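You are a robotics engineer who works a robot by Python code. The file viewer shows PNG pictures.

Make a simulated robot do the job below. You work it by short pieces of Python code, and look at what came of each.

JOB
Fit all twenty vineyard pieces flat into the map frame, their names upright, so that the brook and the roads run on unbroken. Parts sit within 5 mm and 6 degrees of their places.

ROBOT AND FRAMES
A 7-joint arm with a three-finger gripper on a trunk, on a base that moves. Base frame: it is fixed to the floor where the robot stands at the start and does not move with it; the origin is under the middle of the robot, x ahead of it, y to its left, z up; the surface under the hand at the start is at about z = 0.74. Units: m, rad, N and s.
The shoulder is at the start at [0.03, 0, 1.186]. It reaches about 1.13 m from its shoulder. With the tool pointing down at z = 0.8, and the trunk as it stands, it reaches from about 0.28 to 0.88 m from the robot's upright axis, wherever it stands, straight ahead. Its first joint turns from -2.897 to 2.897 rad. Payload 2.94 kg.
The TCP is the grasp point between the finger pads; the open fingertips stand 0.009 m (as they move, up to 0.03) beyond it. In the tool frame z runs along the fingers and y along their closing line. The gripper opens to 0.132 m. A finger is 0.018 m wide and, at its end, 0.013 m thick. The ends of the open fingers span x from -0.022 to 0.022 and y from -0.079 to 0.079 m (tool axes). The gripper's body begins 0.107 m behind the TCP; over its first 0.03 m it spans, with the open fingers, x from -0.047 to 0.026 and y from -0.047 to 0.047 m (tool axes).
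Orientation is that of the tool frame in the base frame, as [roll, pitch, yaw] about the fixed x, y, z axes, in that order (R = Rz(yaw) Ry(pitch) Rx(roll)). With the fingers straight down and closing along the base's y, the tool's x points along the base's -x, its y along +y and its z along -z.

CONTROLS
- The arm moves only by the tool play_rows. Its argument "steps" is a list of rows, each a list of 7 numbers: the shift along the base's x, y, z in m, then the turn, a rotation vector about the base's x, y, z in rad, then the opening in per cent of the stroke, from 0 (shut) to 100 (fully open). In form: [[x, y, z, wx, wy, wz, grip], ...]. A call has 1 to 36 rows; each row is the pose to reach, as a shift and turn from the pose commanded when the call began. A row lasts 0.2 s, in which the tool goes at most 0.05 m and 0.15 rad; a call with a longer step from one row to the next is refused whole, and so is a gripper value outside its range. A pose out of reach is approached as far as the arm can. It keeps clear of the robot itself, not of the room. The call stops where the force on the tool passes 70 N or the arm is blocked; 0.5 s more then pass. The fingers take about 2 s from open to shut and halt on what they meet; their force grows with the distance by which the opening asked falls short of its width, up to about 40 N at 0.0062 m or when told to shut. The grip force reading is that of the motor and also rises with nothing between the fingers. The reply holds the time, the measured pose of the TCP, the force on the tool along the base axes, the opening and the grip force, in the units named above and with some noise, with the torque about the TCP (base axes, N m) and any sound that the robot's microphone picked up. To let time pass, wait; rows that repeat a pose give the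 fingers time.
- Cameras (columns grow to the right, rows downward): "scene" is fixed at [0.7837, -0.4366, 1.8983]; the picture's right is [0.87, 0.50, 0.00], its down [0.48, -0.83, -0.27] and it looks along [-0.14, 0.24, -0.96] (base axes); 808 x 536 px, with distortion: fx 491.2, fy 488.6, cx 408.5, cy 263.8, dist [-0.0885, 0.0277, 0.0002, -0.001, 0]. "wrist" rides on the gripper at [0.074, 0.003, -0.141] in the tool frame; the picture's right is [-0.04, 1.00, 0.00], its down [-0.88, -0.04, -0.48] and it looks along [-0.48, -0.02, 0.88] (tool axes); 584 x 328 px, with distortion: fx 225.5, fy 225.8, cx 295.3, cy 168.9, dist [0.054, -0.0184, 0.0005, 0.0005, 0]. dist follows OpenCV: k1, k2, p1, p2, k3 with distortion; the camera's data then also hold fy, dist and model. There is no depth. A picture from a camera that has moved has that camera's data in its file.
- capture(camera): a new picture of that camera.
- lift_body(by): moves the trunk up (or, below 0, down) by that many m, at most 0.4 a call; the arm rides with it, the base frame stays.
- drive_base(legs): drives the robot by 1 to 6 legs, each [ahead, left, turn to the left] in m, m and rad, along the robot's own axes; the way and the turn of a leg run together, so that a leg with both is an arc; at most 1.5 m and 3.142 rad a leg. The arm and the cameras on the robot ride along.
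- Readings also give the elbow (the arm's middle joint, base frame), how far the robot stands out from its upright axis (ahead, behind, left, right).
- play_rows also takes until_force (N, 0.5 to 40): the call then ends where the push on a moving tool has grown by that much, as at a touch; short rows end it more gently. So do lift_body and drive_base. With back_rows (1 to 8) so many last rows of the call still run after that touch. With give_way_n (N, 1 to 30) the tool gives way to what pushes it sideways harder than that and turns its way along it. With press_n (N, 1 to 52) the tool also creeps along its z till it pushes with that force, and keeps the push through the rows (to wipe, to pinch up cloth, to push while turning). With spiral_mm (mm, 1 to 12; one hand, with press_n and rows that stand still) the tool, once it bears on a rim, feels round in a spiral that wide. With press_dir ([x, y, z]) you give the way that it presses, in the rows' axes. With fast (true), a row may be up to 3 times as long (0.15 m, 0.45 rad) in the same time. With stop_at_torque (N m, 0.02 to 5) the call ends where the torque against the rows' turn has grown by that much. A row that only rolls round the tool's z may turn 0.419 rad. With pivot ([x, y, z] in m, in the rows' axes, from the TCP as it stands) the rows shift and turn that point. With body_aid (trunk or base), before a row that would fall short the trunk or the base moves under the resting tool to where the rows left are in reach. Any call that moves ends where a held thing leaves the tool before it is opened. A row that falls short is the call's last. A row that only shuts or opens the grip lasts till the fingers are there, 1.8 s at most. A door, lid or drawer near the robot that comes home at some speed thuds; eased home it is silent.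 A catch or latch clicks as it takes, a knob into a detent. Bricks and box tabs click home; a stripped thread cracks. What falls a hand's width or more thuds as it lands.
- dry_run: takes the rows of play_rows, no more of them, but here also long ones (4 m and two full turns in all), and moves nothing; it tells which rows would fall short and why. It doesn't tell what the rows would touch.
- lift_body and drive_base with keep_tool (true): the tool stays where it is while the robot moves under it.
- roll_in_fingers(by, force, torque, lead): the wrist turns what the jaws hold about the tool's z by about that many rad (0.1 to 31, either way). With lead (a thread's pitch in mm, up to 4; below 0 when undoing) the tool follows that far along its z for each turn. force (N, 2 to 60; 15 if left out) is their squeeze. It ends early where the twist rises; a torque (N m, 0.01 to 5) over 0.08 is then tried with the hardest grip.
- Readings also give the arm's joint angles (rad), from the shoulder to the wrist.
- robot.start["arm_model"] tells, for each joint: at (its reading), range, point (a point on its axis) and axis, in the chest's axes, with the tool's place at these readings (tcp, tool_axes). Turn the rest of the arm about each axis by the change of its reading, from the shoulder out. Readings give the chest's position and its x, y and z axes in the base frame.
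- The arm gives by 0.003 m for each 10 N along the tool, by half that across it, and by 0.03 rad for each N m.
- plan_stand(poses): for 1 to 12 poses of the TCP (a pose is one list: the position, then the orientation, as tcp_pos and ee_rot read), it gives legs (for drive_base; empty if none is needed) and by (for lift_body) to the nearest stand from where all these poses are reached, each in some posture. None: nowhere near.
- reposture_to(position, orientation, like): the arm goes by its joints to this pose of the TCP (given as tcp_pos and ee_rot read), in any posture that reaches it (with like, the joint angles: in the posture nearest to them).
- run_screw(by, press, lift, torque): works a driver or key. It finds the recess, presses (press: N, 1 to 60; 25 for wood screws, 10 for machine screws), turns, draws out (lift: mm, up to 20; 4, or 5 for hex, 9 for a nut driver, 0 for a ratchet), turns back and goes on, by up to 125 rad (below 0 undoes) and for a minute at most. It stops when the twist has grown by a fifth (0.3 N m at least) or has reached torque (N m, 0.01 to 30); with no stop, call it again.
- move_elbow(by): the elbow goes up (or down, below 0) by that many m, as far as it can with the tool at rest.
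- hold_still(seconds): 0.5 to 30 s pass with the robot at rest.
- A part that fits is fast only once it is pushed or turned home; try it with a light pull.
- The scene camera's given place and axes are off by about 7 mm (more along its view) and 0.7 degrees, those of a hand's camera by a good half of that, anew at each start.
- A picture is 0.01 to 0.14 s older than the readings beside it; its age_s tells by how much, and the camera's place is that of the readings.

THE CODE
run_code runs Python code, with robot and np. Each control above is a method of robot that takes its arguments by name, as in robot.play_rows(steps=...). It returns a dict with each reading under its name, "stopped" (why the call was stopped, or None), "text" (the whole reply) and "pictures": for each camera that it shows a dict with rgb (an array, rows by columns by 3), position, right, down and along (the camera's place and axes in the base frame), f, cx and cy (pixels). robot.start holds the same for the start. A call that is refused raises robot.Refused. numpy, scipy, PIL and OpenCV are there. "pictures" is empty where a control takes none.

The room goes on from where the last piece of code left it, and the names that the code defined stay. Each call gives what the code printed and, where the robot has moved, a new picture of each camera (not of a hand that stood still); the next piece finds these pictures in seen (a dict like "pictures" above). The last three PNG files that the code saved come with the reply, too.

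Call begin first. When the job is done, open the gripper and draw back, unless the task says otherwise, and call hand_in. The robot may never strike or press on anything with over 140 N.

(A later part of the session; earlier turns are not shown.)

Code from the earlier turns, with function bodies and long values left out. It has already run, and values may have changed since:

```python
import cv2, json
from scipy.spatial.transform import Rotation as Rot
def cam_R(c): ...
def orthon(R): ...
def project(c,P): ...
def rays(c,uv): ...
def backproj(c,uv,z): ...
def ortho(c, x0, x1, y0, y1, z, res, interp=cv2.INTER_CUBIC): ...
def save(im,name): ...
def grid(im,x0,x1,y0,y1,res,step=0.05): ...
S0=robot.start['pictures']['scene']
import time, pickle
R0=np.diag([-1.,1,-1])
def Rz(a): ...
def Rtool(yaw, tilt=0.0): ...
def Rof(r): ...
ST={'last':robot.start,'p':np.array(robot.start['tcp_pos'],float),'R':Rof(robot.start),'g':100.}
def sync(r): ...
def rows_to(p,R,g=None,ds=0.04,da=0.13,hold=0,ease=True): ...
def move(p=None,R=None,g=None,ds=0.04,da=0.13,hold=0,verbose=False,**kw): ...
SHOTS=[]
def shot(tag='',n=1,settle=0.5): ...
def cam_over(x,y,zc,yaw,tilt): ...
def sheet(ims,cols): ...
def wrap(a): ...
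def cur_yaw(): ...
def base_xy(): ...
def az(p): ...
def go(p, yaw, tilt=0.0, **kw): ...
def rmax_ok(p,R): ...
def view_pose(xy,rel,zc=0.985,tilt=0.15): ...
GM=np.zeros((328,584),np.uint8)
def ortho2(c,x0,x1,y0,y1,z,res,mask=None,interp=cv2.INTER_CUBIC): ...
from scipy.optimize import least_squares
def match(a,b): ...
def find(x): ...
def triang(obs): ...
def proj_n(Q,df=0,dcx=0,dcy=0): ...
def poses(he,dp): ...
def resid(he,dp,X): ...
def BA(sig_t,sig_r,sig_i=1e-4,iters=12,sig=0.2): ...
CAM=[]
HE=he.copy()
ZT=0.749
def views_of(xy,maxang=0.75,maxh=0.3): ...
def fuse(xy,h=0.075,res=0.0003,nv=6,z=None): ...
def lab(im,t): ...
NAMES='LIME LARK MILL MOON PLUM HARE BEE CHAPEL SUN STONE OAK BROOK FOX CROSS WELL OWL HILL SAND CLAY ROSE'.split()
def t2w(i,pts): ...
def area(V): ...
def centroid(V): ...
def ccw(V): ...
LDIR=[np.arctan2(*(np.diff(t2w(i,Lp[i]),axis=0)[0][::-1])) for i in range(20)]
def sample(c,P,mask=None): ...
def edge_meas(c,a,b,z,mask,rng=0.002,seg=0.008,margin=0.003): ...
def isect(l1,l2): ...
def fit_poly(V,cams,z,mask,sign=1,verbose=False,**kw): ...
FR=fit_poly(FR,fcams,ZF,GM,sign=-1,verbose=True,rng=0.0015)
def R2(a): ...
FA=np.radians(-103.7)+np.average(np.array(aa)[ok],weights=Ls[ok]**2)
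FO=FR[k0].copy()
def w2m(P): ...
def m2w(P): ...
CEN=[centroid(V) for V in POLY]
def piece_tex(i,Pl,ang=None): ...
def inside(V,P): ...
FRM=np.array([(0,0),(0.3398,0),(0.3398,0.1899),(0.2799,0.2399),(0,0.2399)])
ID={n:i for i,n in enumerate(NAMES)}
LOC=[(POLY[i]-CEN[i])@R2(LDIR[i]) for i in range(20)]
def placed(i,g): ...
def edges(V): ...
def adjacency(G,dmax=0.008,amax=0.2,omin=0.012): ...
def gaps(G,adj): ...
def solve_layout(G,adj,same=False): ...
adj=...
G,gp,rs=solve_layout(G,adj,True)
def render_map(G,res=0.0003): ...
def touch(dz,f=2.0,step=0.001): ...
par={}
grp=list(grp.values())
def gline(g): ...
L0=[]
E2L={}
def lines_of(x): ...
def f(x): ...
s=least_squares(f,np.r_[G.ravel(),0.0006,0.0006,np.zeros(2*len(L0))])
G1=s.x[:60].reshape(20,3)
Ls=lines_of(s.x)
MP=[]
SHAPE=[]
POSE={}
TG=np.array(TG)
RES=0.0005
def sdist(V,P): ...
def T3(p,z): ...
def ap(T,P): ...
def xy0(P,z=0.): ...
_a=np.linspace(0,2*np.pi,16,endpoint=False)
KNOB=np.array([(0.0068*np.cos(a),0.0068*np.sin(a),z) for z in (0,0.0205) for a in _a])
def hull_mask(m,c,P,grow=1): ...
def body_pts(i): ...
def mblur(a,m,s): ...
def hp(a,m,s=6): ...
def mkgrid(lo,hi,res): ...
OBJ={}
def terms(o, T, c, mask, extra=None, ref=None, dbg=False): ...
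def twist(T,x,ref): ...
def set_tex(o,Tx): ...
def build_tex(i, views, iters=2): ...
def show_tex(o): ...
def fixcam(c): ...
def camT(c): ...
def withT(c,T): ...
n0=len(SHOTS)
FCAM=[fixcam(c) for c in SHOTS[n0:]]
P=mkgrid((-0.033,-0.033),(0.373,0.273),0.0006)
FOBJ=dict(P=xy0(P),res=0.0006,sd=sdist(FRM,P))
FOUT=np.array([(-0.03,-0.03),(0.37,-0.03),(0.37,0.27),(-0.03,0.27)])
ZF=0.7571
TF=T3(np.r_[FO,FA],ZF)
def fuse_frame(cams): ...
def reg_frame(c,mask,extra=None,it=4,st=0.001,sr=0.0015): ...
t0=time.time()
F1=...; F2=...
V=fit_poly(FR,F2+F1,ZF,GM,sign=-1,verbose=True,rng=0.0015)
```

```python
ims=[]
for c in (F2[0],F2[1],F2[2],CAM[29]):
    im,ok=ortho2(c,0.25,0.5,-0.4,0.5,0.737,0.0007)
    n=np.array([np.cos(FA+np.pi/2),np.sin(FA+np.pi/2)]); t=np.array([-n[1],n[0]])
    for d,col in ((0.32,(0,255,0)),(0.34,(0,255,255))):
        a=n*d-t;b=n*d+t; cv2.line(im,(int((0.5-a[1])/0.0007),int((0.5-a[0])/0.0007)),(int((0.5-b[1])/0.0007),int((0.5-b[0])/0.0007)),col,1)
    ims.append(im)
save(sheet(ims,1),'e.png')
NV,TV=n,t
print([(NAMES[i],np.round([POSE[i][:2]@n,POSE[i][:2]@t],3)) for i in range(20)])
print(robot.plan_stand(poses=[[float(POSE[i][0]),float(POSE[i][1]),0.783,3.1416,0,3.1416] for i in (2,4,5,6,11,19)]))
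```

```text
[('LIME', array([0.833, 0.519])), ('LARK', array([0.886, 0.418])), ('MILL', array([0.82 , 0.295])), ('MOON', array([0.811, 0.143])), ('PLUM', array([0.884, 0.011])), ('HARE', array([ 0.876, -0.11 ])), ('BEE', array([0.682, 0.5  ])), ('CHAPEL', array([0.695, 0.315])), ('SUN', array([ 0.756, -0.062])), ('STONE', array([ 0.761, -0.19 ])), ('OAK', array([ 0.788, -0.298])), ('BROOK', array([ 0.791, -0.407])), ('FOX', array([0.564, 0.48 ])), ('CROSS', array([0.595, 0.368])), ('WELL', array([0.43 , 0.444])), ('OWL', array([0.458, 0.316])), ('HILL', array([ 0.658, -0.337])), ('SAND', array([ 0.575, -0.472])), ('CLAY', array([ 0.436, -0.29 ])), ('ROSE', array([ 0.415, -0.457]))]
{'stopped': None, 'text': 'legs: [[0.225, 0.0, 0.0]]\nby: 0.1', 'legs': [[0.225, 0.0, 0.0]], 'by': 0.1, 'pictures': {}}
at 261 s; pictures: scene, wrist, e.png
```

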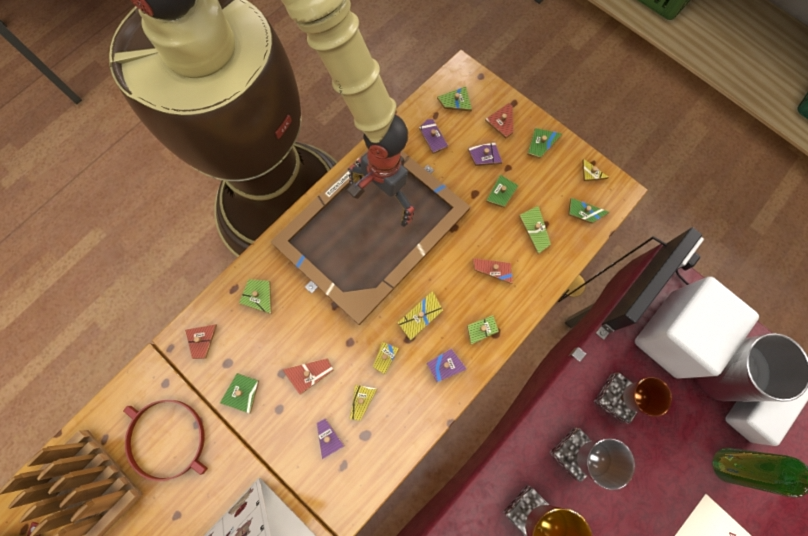

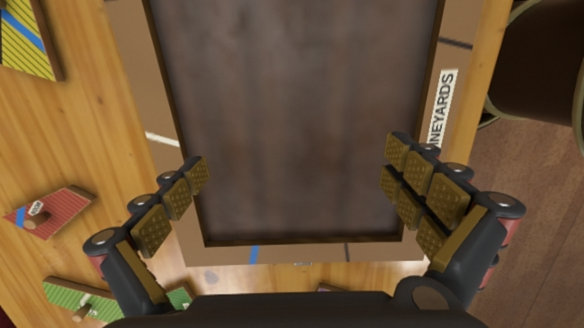

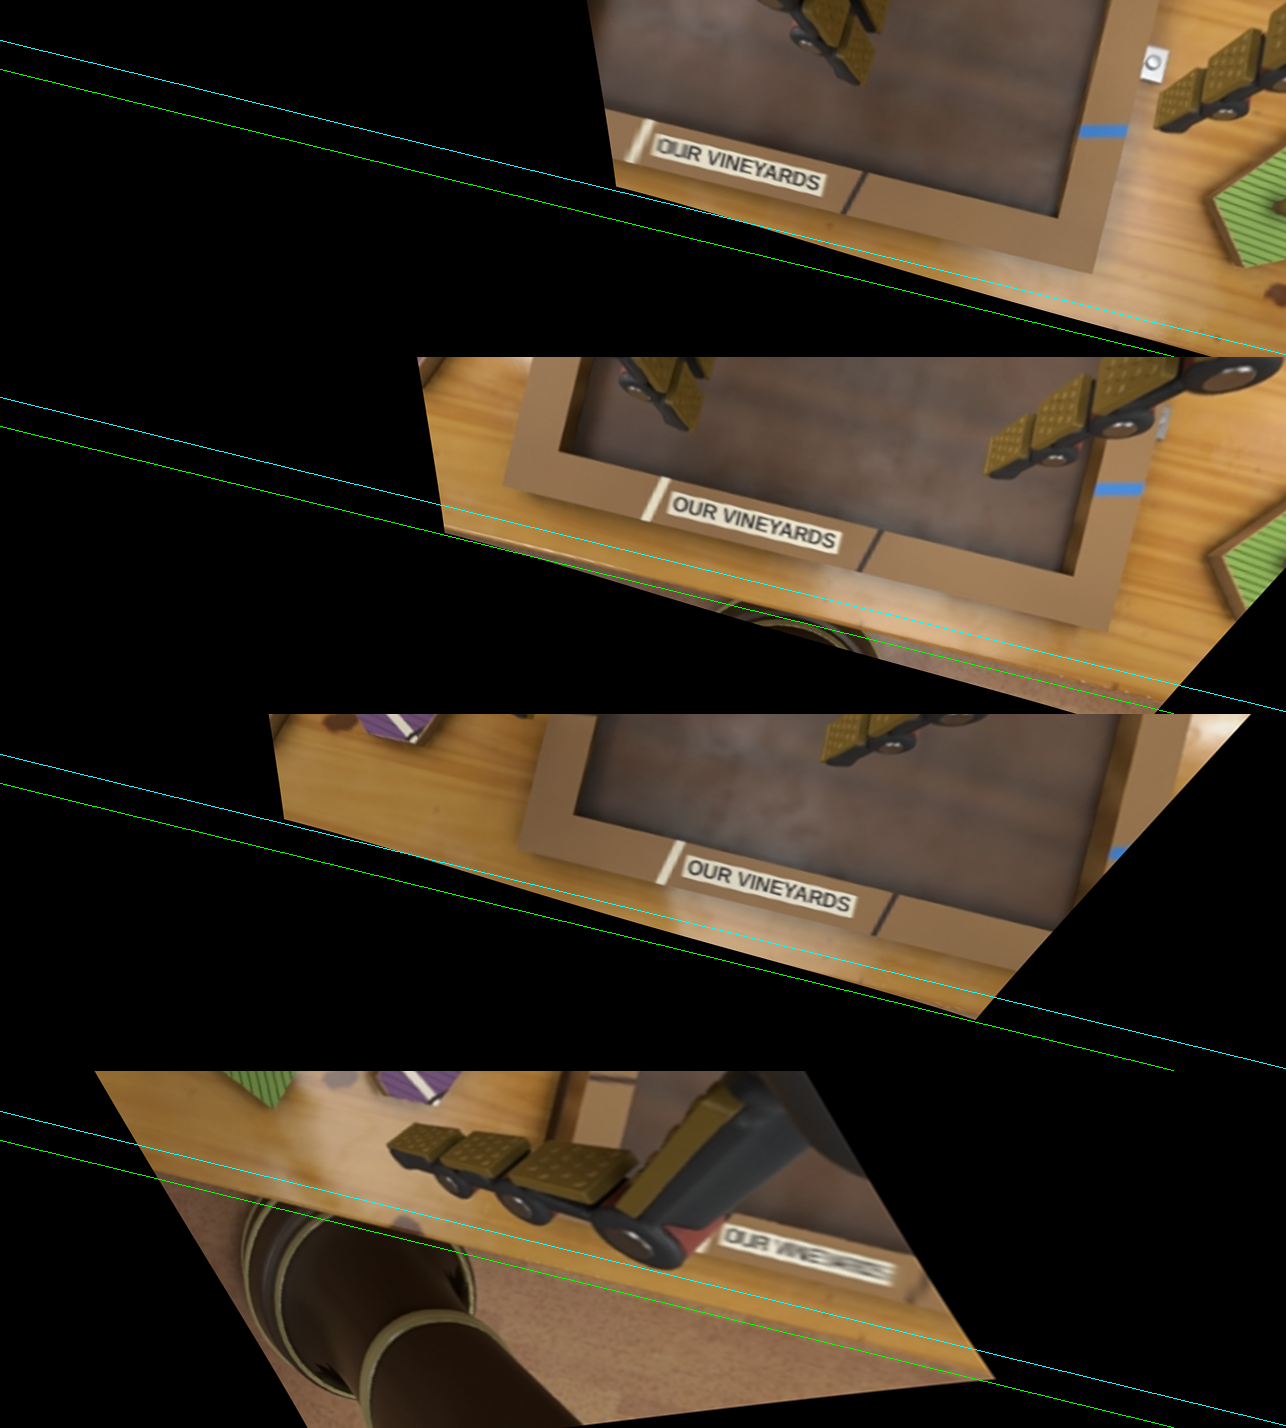

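```python
go([0.52,-0.1,1.02],-0.24)
r=robot.lift_body(by=-0.12); print(r['text']); sync(r)
tgt=0.05*NV-0.03*TV; b=np.array(r['robot x, y, heading']); d=R2(-b[2])@(tgt-b[:2])
r=robot.drive_base(legs=[[float(d[0]),float(d[1]),0.0]]); print(r['text']); sync(r)
xy=m2w([0.17,0.12]); p,R=cam_over(xy[0]-0.02,xy[1],1.06,-0.24,0.1); move(p,R); c=fixcam(shot('reg',n=2))
cc,x,t=reg_frame(c,GM,it=8,st=0.005,sr=0.005); print(np.round(x*1000,2),t[2])
a=cv2.remap(c['rgb'],*project(c,ap(TF,FOBJ['P'])).astype(np.float32).transpose(2,0,1),cv2.INTER_CUBIC)
save(cv2.resize((0.5*a+0.5*np.clip(FOBJ['T'],0,1)*255).astype(np.uint8),None,fx=1.5,fy=1.5),'t.png')
```

```text
time_s: 265.9
tcp_pos: [0.5199, -0.1009, 0.9012]
ee_rot: [3.14, -0.001, 2.904]
force: [-0.3, 0.5, 0.0]
ft_torque: [0.02, 0.02, -0.02]
gripper_width: 0.1324
gripper_force: 0.0
joint angles: [0.206, 0.087, 0.586, 1.742, 0.003, 0.721, 0.03]
elbow: [0.2157, -0.0367, 1.4515]
trunk travel left (down, up): [-0.145, 0.395]
robot x, y, heading: [0.0026, -0.0022, 0.001]
stands out: [0.58, 0.27, 0.274, 0.27]
chest position: [0.0048, 0.0012, 1.0815]
chest axes: [[1.0, 0.0, -0.0038], [0.0, 1.0, -0.0002], [0.0038, 0.0002, 1.0]]
time_s: 267.3
tcp_pos: [0.56, -0.1399, 0.8996]
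ee_rot: [3.14, -0.003, 2.904]
force: [1.1, 0.2, 0.0]
ft_torque: [0.02, -0.01, 0.01]
gripper_width: 0.1324
gripper_force: 0.1
joint angles: [0.206, 0.089, 0.588, 1.74, 0.003, 0.721, 0.03]
elbow: [0.2567, -0.0784, 1.4512]
trunk travel left (down, up): [-0.146, 0.394]
robot x, y, heading: [0.0432, -0.0399, -0.001]
stands out: [0.582, 0.297, 0.273, 0.27]
chest position: [0.0444, -0.0395, 1.0811]
chest axes: [[1.0, 0.0, -0.0048], [0.0, 1.0, 0.0002], [0.0048, -0.0002, 1.0]]
[0.55 0.95 0.31 0.31 0.17 1.73] 0.9704463
at 269 s; pictures: scene, wrist, t.png
```

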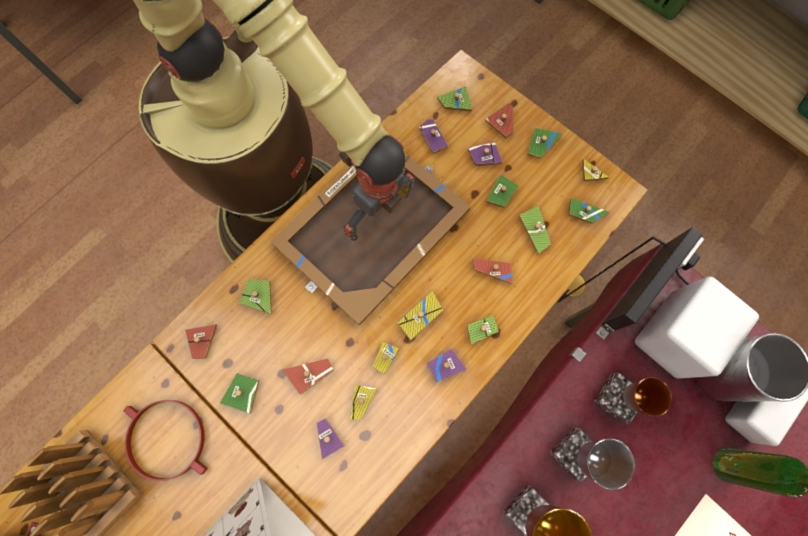

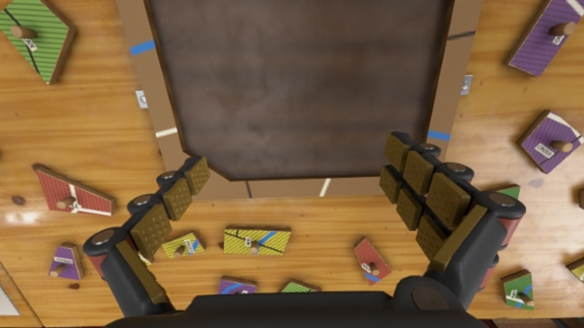

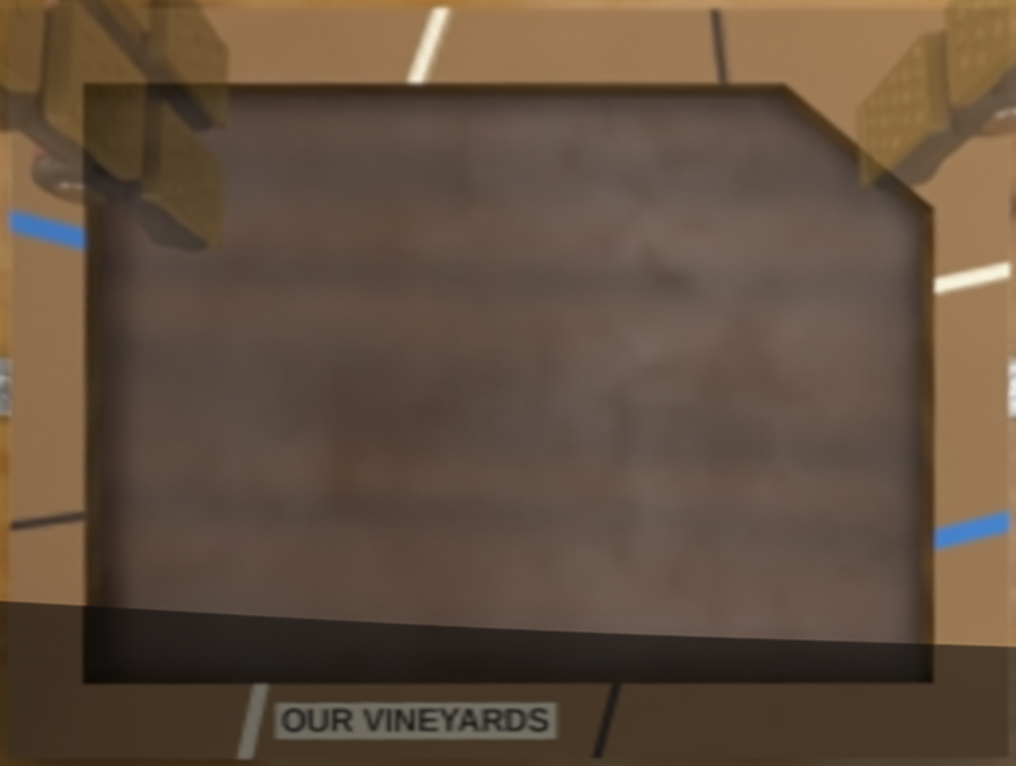

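```python
# camera in tool, with a constant world bias of the TCP reading fitted out
A=np.concatenate([np.c_[c['Rt'],np.eye(3)[:,:2]] for c in CAM]); b=np.concatenate([c['position']-c['tcp'] for c in CAM]); s=np.linalg.lstsq(A,b,rcond=None)[0]; print(s)
TTC=np.eye(4); TTC[:3,3]=s[:3]; TTC[:3,:3]=orthon(np.mean([c['Rt'].T@cam_R(c).T for c in CAM],0)); WB=np.r_[s[3:],0]
TCT=np.linalg.inv(TTC)
GH=np.zeros((328,584),np.uint8)
cv2.fillPoly(GH,[np.array([(299,123),(319,123),(322,133),(334,136),(335,149),(342,153),(342,171),(353,176),(354,189),(407,274),(432,272),(452,283),(473,310),(505,328),(95,328),(116,312),(178,303),(192,289),(235,213),(236,199),(246,193),(246,174),(253,168),(254,154),(266,150),(268,139),(298,139)],np.int32)],255)
G22=np.zeros((328,584),np.uint8)
cv2.fillPoly(G22,[np.array([(309,122),(331,122),(335,131),(347,134),(348,147),(356,152),(357,168),(370,174),(371,188),(415,274),(432,272),(452,283),(473,310),(505,328),(95,328),(116,312),(172,303),(186,289),(221,213),(221,199),(233,193),(233,174),(242,168),(243,154),(255,150),(257,139),(281,139),(281,175),(309,175)],np.int32)],255)
def yaw_of(T): return np.arctan2(T[1,0]-T[0,1],T[0,0]+T[1,1])
move([xy[0],xy[1],0.806],Rtool(-0.24),g=9,hold=2)
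p0=ST['p'].copy()
def tp():
    c=fixcam(shot('t')); cc,x,t=reg_frame(c,GH,it=3); Tt=camT(cc)@TCT
    print('cmd',np.round((ST['p']-p0)*1000,2),'vis',np.round((Tt[:3,3]-ST['p'])*1000,2),np.round(Rot.from_matrix(Tt[:3,:3]@ST['R'].T).as_rotvec()*1000,1),'read',np.round((c['tcp']-ST['p'])*1000,2),'x',np.round(x*1000,1))
tp();tp()
for d in [(0.5,0,0),(0.5,0,0),(0.5,0,0),(-0.5,0,0),(-0.5,0,0),(0,0.5,0),(0,0.5,0),(0,0.5,0),(0,-0.5,0),(0,-0.5,0),(0,0,-5),(0,0,-5),(0,0,-5),(1,0,0),(-1,0,0),(0,0,15),(0,0,-15)]:
    move(ST['p']+np.array(d)/1000,ds=0.003,hold=1); tp()
```

```text
[ 0.0783  0.0047 -0.1429 -0.0012  0.0006]
cmd [0. 0. 0.] vis [-1.47  1.23  1.46] [-0.9 -2.1 -0.6] read [-0.67  0.88  1.2 ] x [-1.3 -0.6 -0.1 -0.1  0.1  0. ]
cmd [0. 0. 0.] vis [-1.47  1.23  1.46] [-0.9 -2.  -0.6] read [-0.67  0.88  1.2 ] x [-1.3 -0.6 -0.1 -0.1  0.1  0. ]
cmd [0.5 0.  0. ] vis [-1.58  1.19  1.35] [-0.2 -1.4 -0.4] read [-0.17  0.48  1.9 ] x [ 0.1  0.1  0.3 -0.3 -0.3  0.8]
cmd [1. 0. 0.] vis [-2.08  1.19  1.37] [-0.2 -1.4 -0.4] read [-0.67  0.48  1.9 ] x [ 0.1  0.1  0.3 -0.3 -0.3  0.8]
cmd [1.5 0.  0. ] vis [-1.48  1.81  1.04] [-1.2 -2.8 -1.1] read [0.53 0.78 1.2 ] x [-0.6 -0.6 -0.2  0.3  0.7  0.8]
cmd [1. 0. 0.] vis [-0.97  1.81  1.04] [-1.2 -2.9 -1.1] read [1.03 0.78 1.2 ] x [-0.6 -0.6 -0.2  0.3  0.7  0.8]
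cmd [0.5 0.  0. ] vis [-2.09  1.2   1.7 ] [-1.5 -0.9 -0.4] read [-0.57  1.78  1.2 ] x [-0.1  0.5 -0.3  0.8  0.4  1.1]
cmd [0.5 0.5 0. ] vis [-2.07  0.78  1.63] [-1.4 -1.  -0.5] read [-0.47  1.28  1.2 ] x [-0.   0.4 -0.3  0.9  0.2  1. ]
cmd [0.5 1.  0. ] vis [-2.17  1.48  0.77] [-1.6 -1.9 -0.9] read [-0.87  0.18  0.1 ] x [-0.7  0.1 -0.2  0.7 -0.9 -0. ]
cmd [0.5 1.5 0. ] vis [-2.16  0.98  0.76] [-1.6 -1.9 -0.9] read [-0.87 -0.32  0.1 ] x [-0.7  0.1 -0.2  0.6 -0.9 -0. ]
cmd [0.5 1.  0. ] vis [-2.16  1.48  0.76] [-1.6 -1.9 -0.9] read [-0.87  0.18  0.1 ] x [-0.7  0.1 -0.2  0.6 -0.9 -0. ]
cmd [0.5 0.5 0. ] vis [-2.17  1.97  0.75] [-1.6 -1.9 -0.9] read [-0.87  0.68  0.1 ] x [-0.7  0.1 -0.2  0.6 -0.9 -0. ]
cmd [ 0.5  0.5 -5. ] vis [-2.02  1.36  1.16] [-0.9 -2.8 -0.6] read [-0.97  1.48  0.9 ] x [-0.8 -0.6 -0.1  0.3  0.5  0.1]
cmd [  0.5   0.5 -10. ] vis [-2.24 -0.19  0.83] [-0.6 -3.3  0.1] read [-1.57 -0.32  1.  ] x [-0.1  0.7 -0.2  0.4 -1.  -0.1]
cmd [  0.5   0.5 -15. ] vis [-1.54  1.09  0.78] [-0.1 -1.6 -0.1] read [0.43 1.58 1.6 ] x [-0.1 -0.1  0.3 -0.1  0.1  0. ]
cmd [  1.5   0.5 -15. ] vis [-1.79  0.91  0.91] [-2.6 -2.9 -1.4] read [-0.87  1.68  1.2 ] x [-0.1  0.7 -0.3  0.4  0.3  1.9]
cmd [  0.5   0.5 -15. ] vis [-1.45  0.75  1.  ] [-1.4 -2.1 -0.5] read [0.73 0.08 0.3 ] x [-0.4 -0.1  0.7  0.4 -0.   0.3]
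cmd [0.5 0.5 0. ] vis [-2.48  0.44  1.09] [-1.1 -1.3 -0.7] read [ 0.03 -0.52  1.5 ] x [ 0.3 -0.9 -0.2  0.1 -0.1  0.2]
cmd [  0.5   0.5 -15. ] vis [-1.14  1.45  1.  ] [-0.8 -1.8 -1.1] read [0.43 1.28 1.  ] x [-0.8 -0.1 -0.9  0.3  0.2  0.6]
at 293 s; pictures: scene, wrist
```

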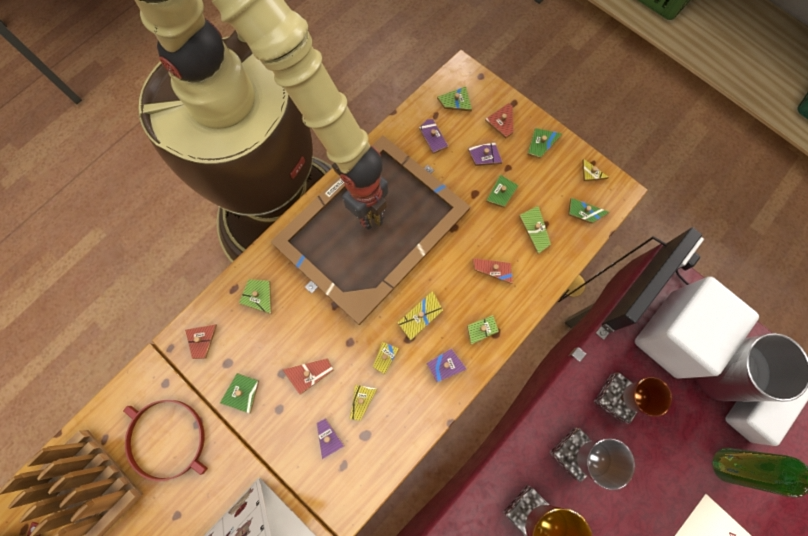

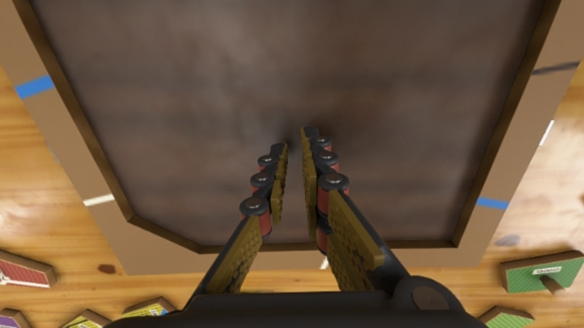

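```python
PLACED={}   # i -> (u,v,theta) in the map
HELD={}
def Tmap(g,z=0.0): return TF@T3(g,z)
def fit_piece(i,T,c,mask,sig=(0.003,0.003,0.001,0.002,0.002,0.05),it=6,Tprior=None):
    T0=T if Tprior is None else Tprior; ref=T0[:3,3].copy(); Pr=np.diag(1/np.array(sig)**2)
    x=np.r_[T[:3,3]-ref,Rot.from_matrix(T[:3,:3]@T0[:3,:3].T).as_rotvec()]
    for k in range(it):
        Tk=twist(T0,x,ref); m=mask.copy(); hull_mask(m,c,ap(Tk,KNOB)); t=terms(OBJ[i],Tk,c,m)
        if t is None: return Tk,0,None
        dx=-np.linalg.solve(t[0]+Pr,t[1]+Pr@x); x+=dx
        if np.abs(dx[:3]).max()<1e-5 and np.abs(dx[3:]).max()<2e-4: break
    return twist(T0,x,ref),t[2],np.sqrt(np.diag(np.linalg.inv(t[0]+Pr)))
def score(i,T,c,mask):
    o=OBJ[i]; v,ok=sample(c,ap(T,o['P']),mask); m=ok&o['M']
    if m.sum()<150: return -1
    I=hp(v,m,6);Tm=hp(o['T'],m,6); return (I*Tm).sum()/np.sqrt((I*I).sum()*(Tm*Tm).sum())
def find_piece(i,T,c,mask,sig,good=0.85,dxy=0.003,dth=0.15):
    T1,n,s=fit_piece(i,T,c,mask,sig,it=8)
    if n>good: return T1,n,s
    m=mask.copy(); hull_mask(m,c,ap(T,KNOB)); cand=[]
    for a in np.arange(-dth,dth+1e-6,0.05):
        for dx in np.arange(-dxy,dxy+1e-6,0.0015):
            for dy in np.arange(-dxy,dxy+1e-6,0.0015):
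                Tk=twist(T,np.array([dx,dy,0,0,0,a]),T[:3,3]); cand.append((score(i,Tk,c,m),Tk))
    cand.sort(key=lambda a:-a[0]); res=[(T1,n,s)]+[fit_piece(i,Tk,c,mask,sig,it=8) for _,Tk in cand[:3]]
    return max(res,key=lambda a:a[1])
def overlay(c,items,box=None,sc=4):
    if box is None: box=(195,60,395,230)
    x0,y0,x1,y1=box; im=cv2.warpAffine(c['rgb'],np.array([[sc,0,-sc*x0],[0,sc,-sc*y0]],float),((x1-x0)*sc,(y1-y0)*sc),flags=cv2.INTER_CUBIC)
    for V,col in items:
        pts=np.concatenate([np.linspace(a,b,8,endpoint=False) for a,b in zip(V,np.roll(V,-1,0))]); q=(project(c,pts)-[x0,y0])*sc
        if np.abs(q).max()<9000: cv2.polylines(im,[(q*16).astype(np.int32)],True,col,1,cv2.LINE_AA,shift=4)
    return im
def finger_clear(xy,yaw,knobs,half=0.0145):
    if not len(knobs): return 1
    q=(np.array(knobs)-xy)@R2(yaw)   # tool y = q[:,1]
    def dr(x0,x1,y0,y1): return np.hypot(np.maximum(np.maximum(x0-q[:,0],q[:,0]-x1),0),np.maximum(np.maximum(y0-q[:,1],q[:,1]-y1),0))
    return np.minimum(dr(-0.022,0.022,half,half+0.014),dr(-0.009,0.009,-half-0.014,-half)).min()-0.006
def choose_yaw(i):
    D=wrap(FA-POSE[i][2]); kn=[m2w(g[:2]) for j,g in PLACED.items() if j!=i]; best=None
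    for y in FA+np.pi/2+np.radians(np.arange(-100,101,5)):
        rel=wrap(y-D-az(POSE[i])); cl=finger_clear(m2w(TG[i]),y,kn)
        if abs(rel)>2.6: continue
        cost=abs(y-FA-np.pi/2)+max(0,0.009-cl)*300
        if best is None or cost<best[0]: best=(cost,y,wrap(y-D),cl)
    return best[1:]
ZG=0.7825
def pick(i,yk=None,zt=None,T=None):
    zt=ZT if zt is None else zt
    if yk is None:
        yp,yk,cl=choose_yaw(i); print(NAMES[i],'yaws',np.degrees([yp,yk]).round(),'finger clearance',round(cl*1000,1))
    T=T3(POSE[i],zt) if T is None else T
    if ST['p'][2]<0.825: move(ST['p']+[0,0,0.835-ST['p'][2]],ds=0.03)
    xy=T[:2,3]+[0.0018,-0.0012]
    r=go([xy[0],xy[1],0.835],yk,g=22); assert not r['stopped']
    move([xy[0],xy[1],zt+0.058],hold=1)
    c=fixcam(shot('pre%d'%i)); T1,n,s=find_piece(i,T,c,G22,(0.003,0.003,0.001,0.002,0.002,0.03)); Tt=camT(c)@TCT
    d=T1[:3,3]-ap(Tt,np.array([GX[0],GX[1],Tt[2,3]-zt])); print(' pre: ncc %.2f'%n,'off',np.round(d[:2]*1000,1),'moved',np.round((T1[:3,3]-T[:3,3])*1000,1)); assert n>0.7 and np.linalg.norm(d[:2])<0.008
    dz=zt+(ZG-ZT)-Tt[2,3]+0.5*(T1[2,3]-zt)
    move(ST['p']+[d[0],d[1],dz+0.010],ds=0.02)
    r=move(ST['p']+[0,0,-0.010],ds=0.004,until_force=4); assert not r['stopped']
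    move(g=12); r=move(g=0,hold=2); print(' grip',r['gripper_width'],r['gripper_force'],r['force']); assert 0.006<r['gripper_width']<0.014
    c=fixcam(shot('g%d'%i)); Tt=camT(c)@TCT
    T2,n,s=find_piece(i,T1,c,GH,(0.003,0.003,0.001,0.003,0.003,0.05),good=0.8); A=np.linalg.inv(Tt)@T2
    move(ST['p']+[0,0,0.008],ds=0.004); r=move(ST['p']+[0,0,0.045],ds=0.03,hold=1)
    c=fixcam(shot('h%d'%i)); Tt=camT(c)@TCT
    T3_,n2,s=find_piece(i,Tt@A,c,GH,(0.002,0.002,0.0006,0.01,0.01,0.05),good=0.8); A2=np.linalg.inv(Tt)@T3_
    def pr(A): return np.round(A[:3,3]*1000,2),np.round(np.degrees([A[0,2],A[1,2]]),2)
    print(' at grip ncc %.2f'%n,*pr(A),'| lifted ncc %.2f'%n2,*pr(A2),'turned %.2f'%np.degrees(wrap(yaw_of(T3_)-yaw_of(T1))),'sd',np.round(s*1000,2),'w',ST['last']['gripper_width'])
    HELD.clear(); HELD.update(i=i,A=A2,A0=A2.copy()); PLACED.pop(i,None)
    return overlay(c,[(ap(T3_,xy0(SHAPE[i])),(0,255,255))])
GX=np.zeros(2)
save(pick(ID['OWL']),'o.png')
```

```text
OWL yaws [  -9. -121.] finger clearance 1000
 pre: ncc 0.21 off [-2.7 -2.6] moved [-3.5 -3.1 -0.1]
Traceback (most recent call last):
  File "code23", line 74, in <module>
    save(pick(ID['OWL']),'o.png')
         ~~~~^^^^^^^^^^^
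  File "code23", line 59, in pick
    d=T1[:3,3]-ap(Tt,np.array([GX[0],GX[1],Tt[2,3]-zt])); print(' pre: ncc %.2f'%n,'off',np.round(d[:2]*1000,1),'moved',np.round((T1[:3,3]-T[:3,3])*1000,1)); assert n>0.7 and np.linalg.norm(d[:2])<0.008
                                                                                                                                                                     ^^^^^^^^^^^^^^^^^^^^^^^^^^^^^^^^^^^^^
AssertionError
at 300 s; pictures: scene, wrist
```

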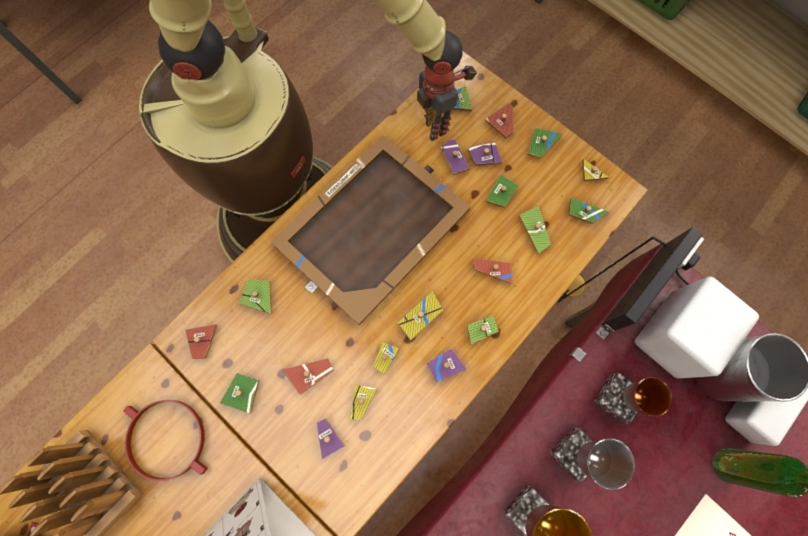

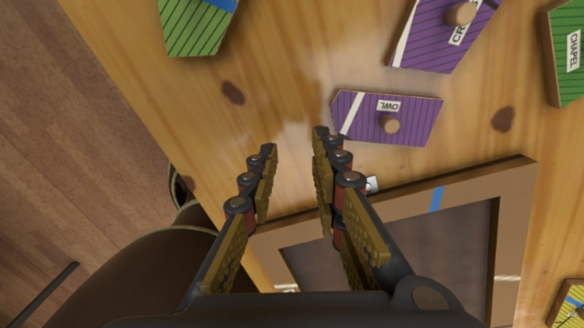

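```python
print(ST['last']['text']); print(ST['p'],np.degrees(cur_yaw()))
print(SHOTS[-2]['q'],SHOTS[-2]['tcp'],SHOTS[-1]['q'],SHOTS[-1]['tcp'])
B=(0.35,0.85,0.0,0.5)
a=ortho(S0,*B,0.749,0.0007); b=ortho(seen['scene'],*B,0.749,0.0007)
save(np.hstack([grid(a,*B,0.0007),grid(b,*B,0.0007)]),'s.png')
```

```text
time_s: 299.9
tcp_pos: [0.522, 0.1976, 0.8073]
ee_rot: [-3.137, 0.003, 1.035]
force: [0.2, -0.5, -0.7]
mean force: [0.2, -0.2, -0.03]
ft_torque: [-0.03, 0.01, 0.0]
gripper_width: 0.0286
gripper_force: 0.0
joint angles: [-0.478, 0.23, 0.668, 1.681, 0.003, 0.562, 2.583]
elbow: [0.2937, 0.079, 1.4076]
trunk travel left (down, up): [-0.146, 0.394]
robot x, y, heading: [0.0431, -0.0398, -0.001]
stands out: [0.55, 0.297, 0.322, 0.27]
chest position: [0.042, -0.0359, 1.0817]
chest axes: [[1.0, 0.0001, -0.004], [-0.0001, 1.0, -0.0027], [0.004, 0.0027, 1.0]]
[0.522  0.1972 0.807 ] -120.9239687660441
[0.136, 0.12, 0.742, 1.843, 0.0, 0.433, 0.105] [ 0.5058 -0.097   0.792 ] [-0.478, 0.23, 0.668, 1.681, 0.003, 0.562, 2.583] [0.522  0.1976 0.8073]
at 300 s; pictures: s.png
```

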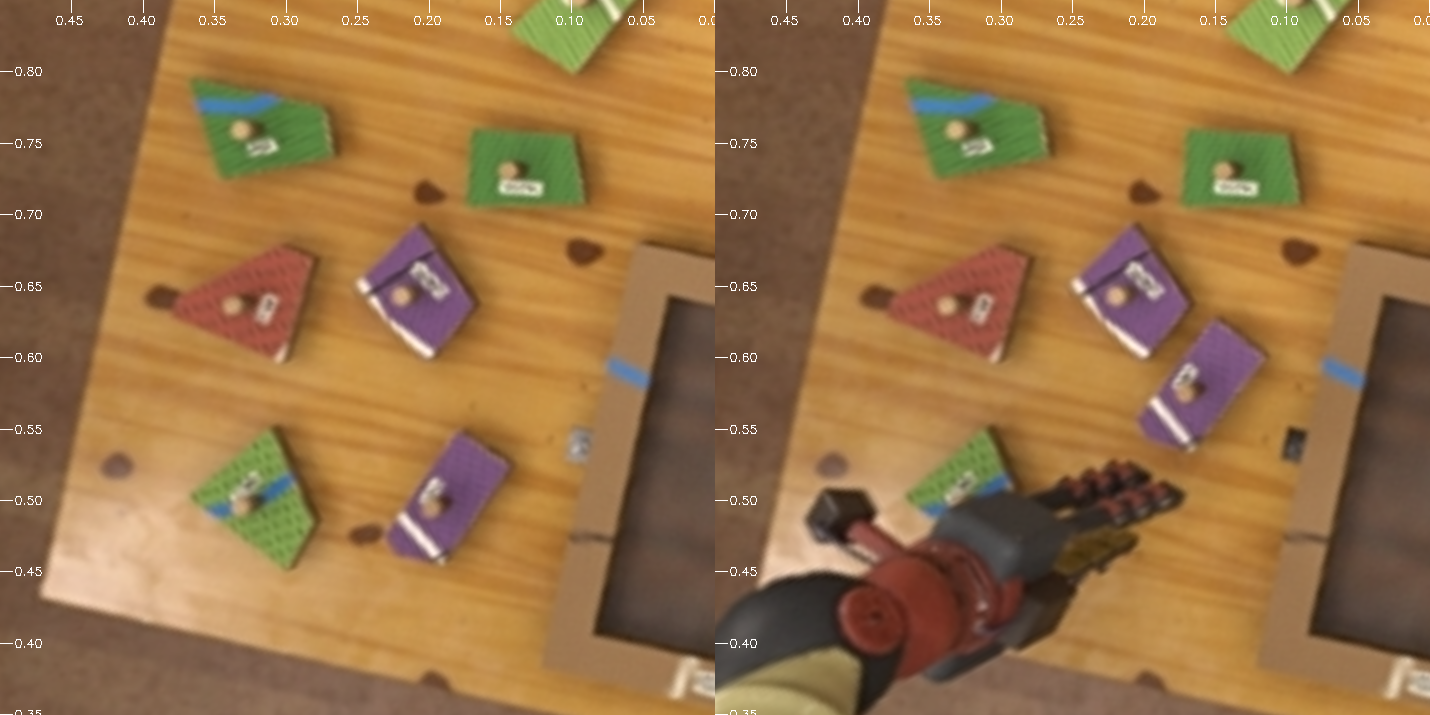

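```python
def wide_find(i,c,mask,xy,zt,h=0.16,ths=None):
    res=0.001; im,ok=ortho2(c,xy[0]-h,xy[0]+h,xy[1]-h,xy[1]+h,zt,res,mask); im=cv2.GaussianBlur(im.astype(np.float32)/255,(0,0),0.8); ok=(ok>0).astype(np.float32)
    o=OBJ[i]; g=np.arange(-65,66)*res; DX,DY=np.meshgrid(-g,-g,indexing='ij'); D=np.stack([DX,DY],-1); out=[]
    from scipy.signal import fftconvolve
    def corr(a,k): return fftconvolve(a,k[::-1,::-1],mode='same')
    chrom=lambda a: a/(a.sum(-1,keepdims=True)+0.1)
    ic=chrom(im); Tc=chrom(o['T']).astype(np.float32)
    for th in (np.arange(0,2*np.pi,np.radians(5)) if ths is None else ths):
        Pl=D@R2(th); mx=((Pl[...,0]-o['P'][0,0,0])/RES).astype(np.float32); my=((o['P'][0,0,1]-Pl[...,1])/RES).astype(np.float32)
        t=cv2.remap(Tc,mx,my,cv2.INTER_LINEAR); m=cv2.remap(o['M'].astype(np.float32),mx,my,cv2.INTER_NEAREST)
        n=corr(ok,m); ssd=corr(ok*(ic**2).sum(-1),m)+corr(ok,m*(t**2).sum(-1))-2*sum(corr(ok*ic[...,k],m*t[...,k]) for k in range(3))
        e=(ssd+0.004*(m.sum()-n))/m.sum(); r,cc=np.unravel_index(np.argmin(e),e.shape); out.append((e[r,cc],xy[0]+h-r*res,xy[1]+h-cc*res,th))
    out.sort(); res_=[find_piece(i,T3(np.array(a[1:]),zt),c,mask,(0.004,0.004,0.001,0.002,0.002,0.1),dxy=0.003,dth=0.05) for a in out[:3]]
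    return max(res_,key=lambda a:a[1])
def p3(T): return np.r_[T[:2,3],yaw_of(T)]
move(ST['p']+[0,0,0.06],ds=0.02)
move([0.58,0.18,0.867],hold=1)
c=fixcam(shot('look')); i=ID['OWL']
T1,n,s=wide_find(i,c,G22,POSE[i][:2],ZT); print(n,p3(T1),POSE[i])
for j in (13,14,7): 
    Tj,nj,s=fit_piece(j,T3(POSE[j],ZT),c,G22); print(NAMES[j],nj,np.round((p3(Tj)-POSE[j])*1000,1))
assert n>0.85
POSE[i]=p3(T1)
save(pick(i),'o.png')
```

```text
0.9847016 [0.5976 0.1695 2.465 ] [0.5202 0.1984 2.5146]
CROSS 0.99240845 [-0.5 -1.  -0.3]
WELL 0.98149925 [-0.7 -0.9 -0.6]
CHAPEL 0.9845073 [-0.2 -1.1  1.1]
OWL yaws [  -9. -124.] finger clearance 1000
 pre: ncc 0.99 off [-0.5  2.1] moved [ 0.4  0.6 -0.4]
 grip 0.0106 39.8 [-0.9, -0.2, 0.3]
 at grip ncc 0.99 [-0.45  0.9  34.37] [-0.31 -0.15] | lifted ncc 0.99 [-0.41  0.91 34.28] [-0.33 -0.16] turned -13.49 sd [0.15 0.1  0.35 9.13 6.35 3.25] w 0.01
at 314 s; pictures: scene, wrist, o.png
```

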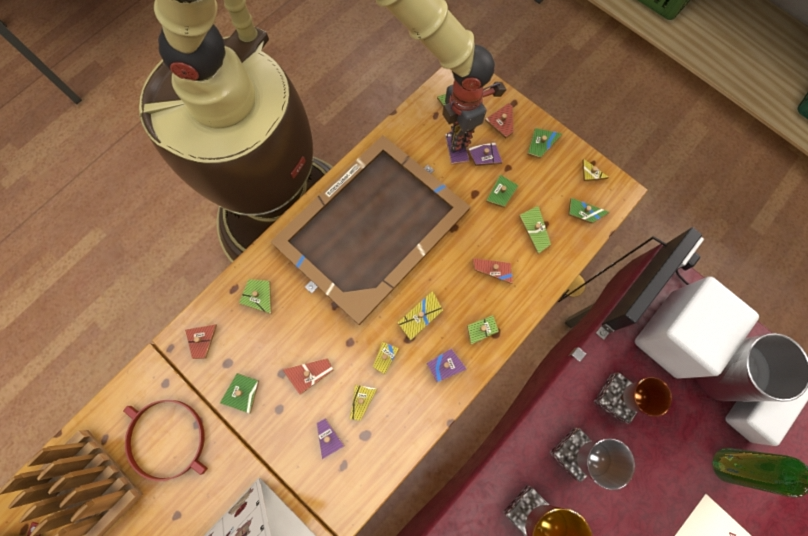

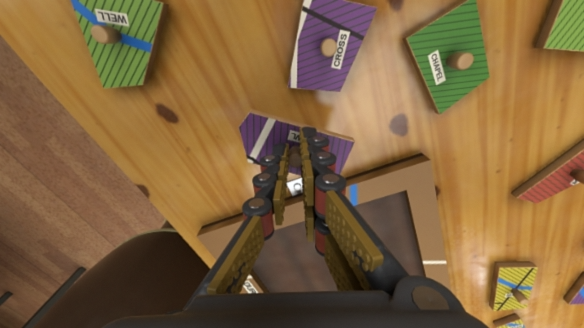

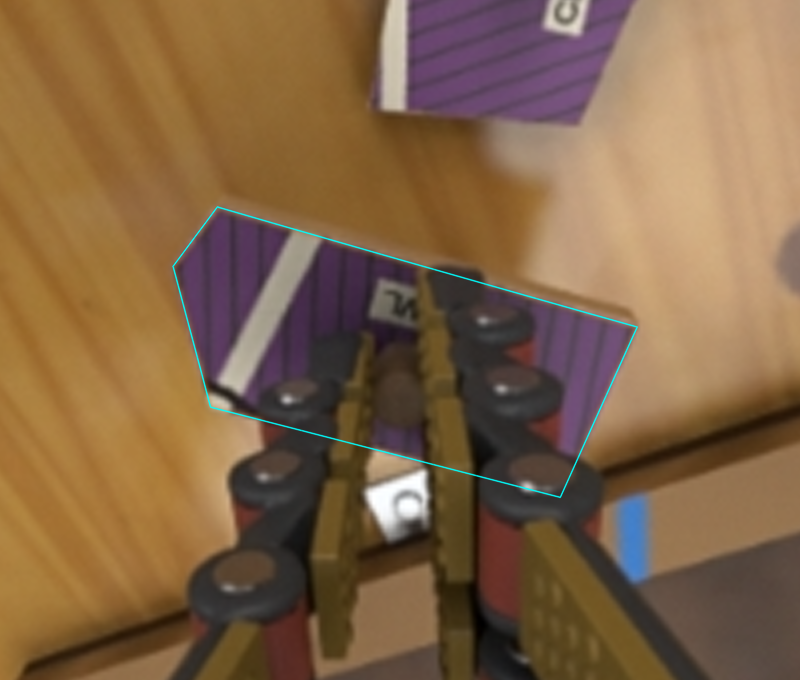

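```python
from scipy.optimize import minimize
FRT=np.array([(0,-0.0002),(0.34,-0.0001),(0.34,0.19),(0.28,0.24),(0,0.24)])
def poly_at(i,g): return SHAPE[i]@R2(g[2]).T+np.array(g[:2])
def sep(A,B):
    best=-1
    for P,Q in ((A,B),(B,A)):
        e=np.roll(P,-1,0)-P; n=np.c_[e[:,1],-e[:,0]]/np.linalg.norm(e,axis=1)[:,None]
        best=max(best,((Q@n.T)-(P*n).sum(1)).min(0).max())
    return best
def wall_gaps(V):
    e=np.roll(FRT,-1,0)-FRT; n=np.c_[-e[:,1],e[:,0]]/np.linalg.norm(e,axis=1)[:,None]; return (V@n.T-(FRT*n).sum(1)).min(0)
NOM={i:np.r_[TG[i],0] for i in range(20)}
NB={i:[j for j in range(20) if j!=i and sep(MP[i],MP[j])<0.008] for i in range(20)}
def all_gaps(i,g):
    V=poly_at(i,g); return np.r_[wall_gaps(V),[sep(V,poly_at(j,PLACED[j])) for j in NB[i] if j in PLACED]]
def best_pose(i,want,reg,wall_want=None,g0=None):
    g0=NOM[i] if g0 is None else g0
    def f(x):
        gp=all_gaps(i,g0+x*[1e-3,1e-3,0.025])*1000; w=np.full(len(gp),float(want))
        if wall_want is not None: w[:5]=wall_want
        return (np.maximum(w-gp,0)**3).sum()+reg*(x**2).sum()
    s=minimize(f,np.zeros(3),method='Nelder-Mead',options=dict(initial_simplex=np.r_[np.zeros((1,3)),0.6*np.eye(3)],xatol=0.01,fatol=1e-5)); return g0+s.x*[1e-3,1e-3,0.025]
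def final_pose(i):
    g0=NOM[i].copy(); e=np.roll(FRT,-1,0)-FRT; n=np.c_[-e[:,1],e[:,0]]/np.linalg.norm(e,axis=1)[:,None]; wg=wall_gaps(MP[i])
    for k in (0,1,3,4):
        if wg[k]<0.0012: g0[:2]-=0.0002*n[k]
    return best_pose(i,1.0,0.3,wall_want=0.3,g0=g0)
def frame_extra(skip=None):
    m=np.ones(FOBJ['M'].shape,bool); band=(FOBJ['sd']>-0.0018)&FOBJ['M']; Pb=FOBJ['P'][band][:,:2]; keep=np.ones(len(Pb),bool)
    for j,g in PLACED.items(): keep&=sdist(poly_at(j,g),Pb)<-0.008
    m[band]=keep; return m
def observe(c,gmask,Theld=None,it=3,sp=0.0002,free=()):
    # camera pose from the frame and the placed pieces; also the placed pieces' poses
    T=camT(c); ref=T[:3,3].copy(); m=gmask.copy()
    for j,g in PLACED.items(): hull_mask(m,c,ap(Tmap(g),KNOB),2)
    if Theld is not None: hull_mask(m,c,ap(Theld,body_pts(HELD['i'])),4)
    ex=frame_extra(); js=list(PLACED); N=6+3*len(js); x=np.zeros(N)
    pw=np.r_[[1/0.0012**2]*2,1/0.0007**2,[1/0.0012**2]*2,1/0.002**2,np.concatenate([[1/s**2,1/s**2,1/(s*25)**2] for s in [0.003 if j in free else sp for j in js]]) if js else []]
    x0=np.zeros(N); x0[:3]=CB; x[:3]=CB; nccs={}
    for k in range(it):
        cc=withT(c,twist(T,x[:6],ref)); H=np.diag(pw); g=pw*(x-x0)
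        t=terms(FOBJ,TF,cc,m,ex,ref)
        if t is not None: H[:6,:6]+=t[0]; g[:6]-=t[1]; nccs['F']=t[2]
        for a,j in enumerate(js):
            Tj=Tmap(PLACED[j]+x[6+3*a:9+3*a]); t=terms(OBJ[j],Tj,cc,m,None,ref)
            if t is None: continue
            nccs[j]=t[2] if t[3]>1200 else np.nan
            if t[2]<0.5 and j not in free: continue
            J=np.zeros((6,N)); J[:,:6]=-np.eye(6); J[:3,6+3*a]=TF[:3,0]; J[:3,7+3*a]=TF[:3,1]; J[5,8+3*a]=1; J[:3,8+3*a]=np.cross([0,0,1],ref-Tj[:3,3])
            H+=J.T@t[0]@J; g+=J.T@t[1]
        x-=np.linalg.solve(H,g)
    sd=np.sqrt(np.diag(np.linalg.inv(H)))
    return withT(c,twist(T,x[:6],ref)),x[:6],{j:(PLACED[j]+x[6+3*a:9+3*a],sd[6+3*a:9+3*a]) for a,j in enumerate(js)},nccs
CB=np.array([-0.0002,0.0002,0])
def look_held():
    i=HELD['i']; c=fixcam(shot('ph%d'%i)); Tt=camT(c)@TCT; A=HELD['A'].copy()
    A0=HELD['A0']; Tp=Tt@A; Tp[:3,3]=ap(Tt,A0[:3,3])
    Th,n,s=find_piece(i,Tp,c,GH,(0.0005,0.0005,0.0003,0.006,0.006,0.03),good=0.85,dxy=0.0015); HELD['A']=np.linalg.inv(Tt)@Th
    cc,x,ps,nc=observe(c,GH,Th); Tw=camT(cc)@TCT@HELD['A']; M=np.linalg.inv(TF)@Tw
    HELD.update(c=cc,Tw=Tw,ncc=n,nc=nc,x=x)
    assert n>0.7, 'held piece lost %.2f'%n
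    return np.r_[M[:2,3],yaw_of(M)],M[2,3]
def fmt(g): return '(%.2f %.2f %.2f°)'%(g[0]*1000,g[1]*1000,np.degrees(g[2]))
def cmd_map(): return np.r_[w2m(ST['p'][:2]),cur_yaw()]
def step_to(cm,dz=0.0,**kw):
    R=Rz(wrap(cm[2]-cur_yaw()))@ST['R']; return move(np.r_[m2w(cm[:2]),ST['p'][2]+dz],R,**kw)
def held_view():
    c=HELD['c']; i=HELD['i']
    return overlay(c,[(ap(HELD['Tw'],xy0(SHAPE[i])),(0,255,255)),(ap(TF,xy0(FRT)),(255,255,0))]+[(ap(Tmap(g),xy0(SHAPE[j])),(255,255,255)) for j,g in PLACED.items()],box=(170,50,420,240))
def bring():
    i=HELD['i']; gi=best_pose(i,2.0,0.03); HELD['gi']=gi
    Tt=Tmap(gi)@np.linalg.inv(HELD['A']); yaw=yaw_of(Tt[:3,:3]@R0.T)
    Rt=Rtool(yaw); p=Tmap(gi)[:3,3]-Rt@HELD['A'][:3,3]+[0.0015,-0.001,-0.001]
    print(' insert at',fmt(gi-NOM[i]),'gap %.2f'%(all_gaps(i,gi).min()*1000),'finger %.1f'%(1000*finger_clear(p[:2],yaw,[m2w(g[:2]) for g in PLACED.values()])))
    r=go(p+[0,0,0.048],yaw); assert not r['stopped']
    r=move(p+[0,0,0.018],ds=0.01,hold=1); assert not r['stopped']
    HELD['b']=[]
def measure(tag):
    i=HELD['i']; g,z=look_held(); cm=cmd_map(); b=g-cm; b[2]=wrap(b[2]); HELD['b'].append(b); gap=all_gaps(i,g).min()
    low=[(NAMES[j] if j!='F' else j,round(float(v),2)) for j,v in HELD['nc'].items() if v<0.8]
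    print('  %s'%tag,fmt(g-NOM[i]),'z %.1f gap %.2f ncc %.2f'%(z*1000,gap*1000,HELD['ncc']),'F',ST['last']['mean force'],low if low else '')
    return g,z,gap
def aim(gt):
    b=np.array(HELD['b'][-3:]); w=np.arange(1,len(b)+1.); bb=np.average(b[:,:2],0,weights=w); return np.r_[gt[:2]-bb,gt[2]-b[-1,2]]
bring(); measure('hover'); save(held_view(),'o.png')
```

```text
insert at (1.22 1.04 0.02°) gap 1.84 finger 1000.0
  hover (1.08 0.92 -0.40°) z 17.2 gap 1.41 ncc 0.98 F [0.33, 0.19, -0.39]
at 321 s; pictures: scene, wrist, o.png
```

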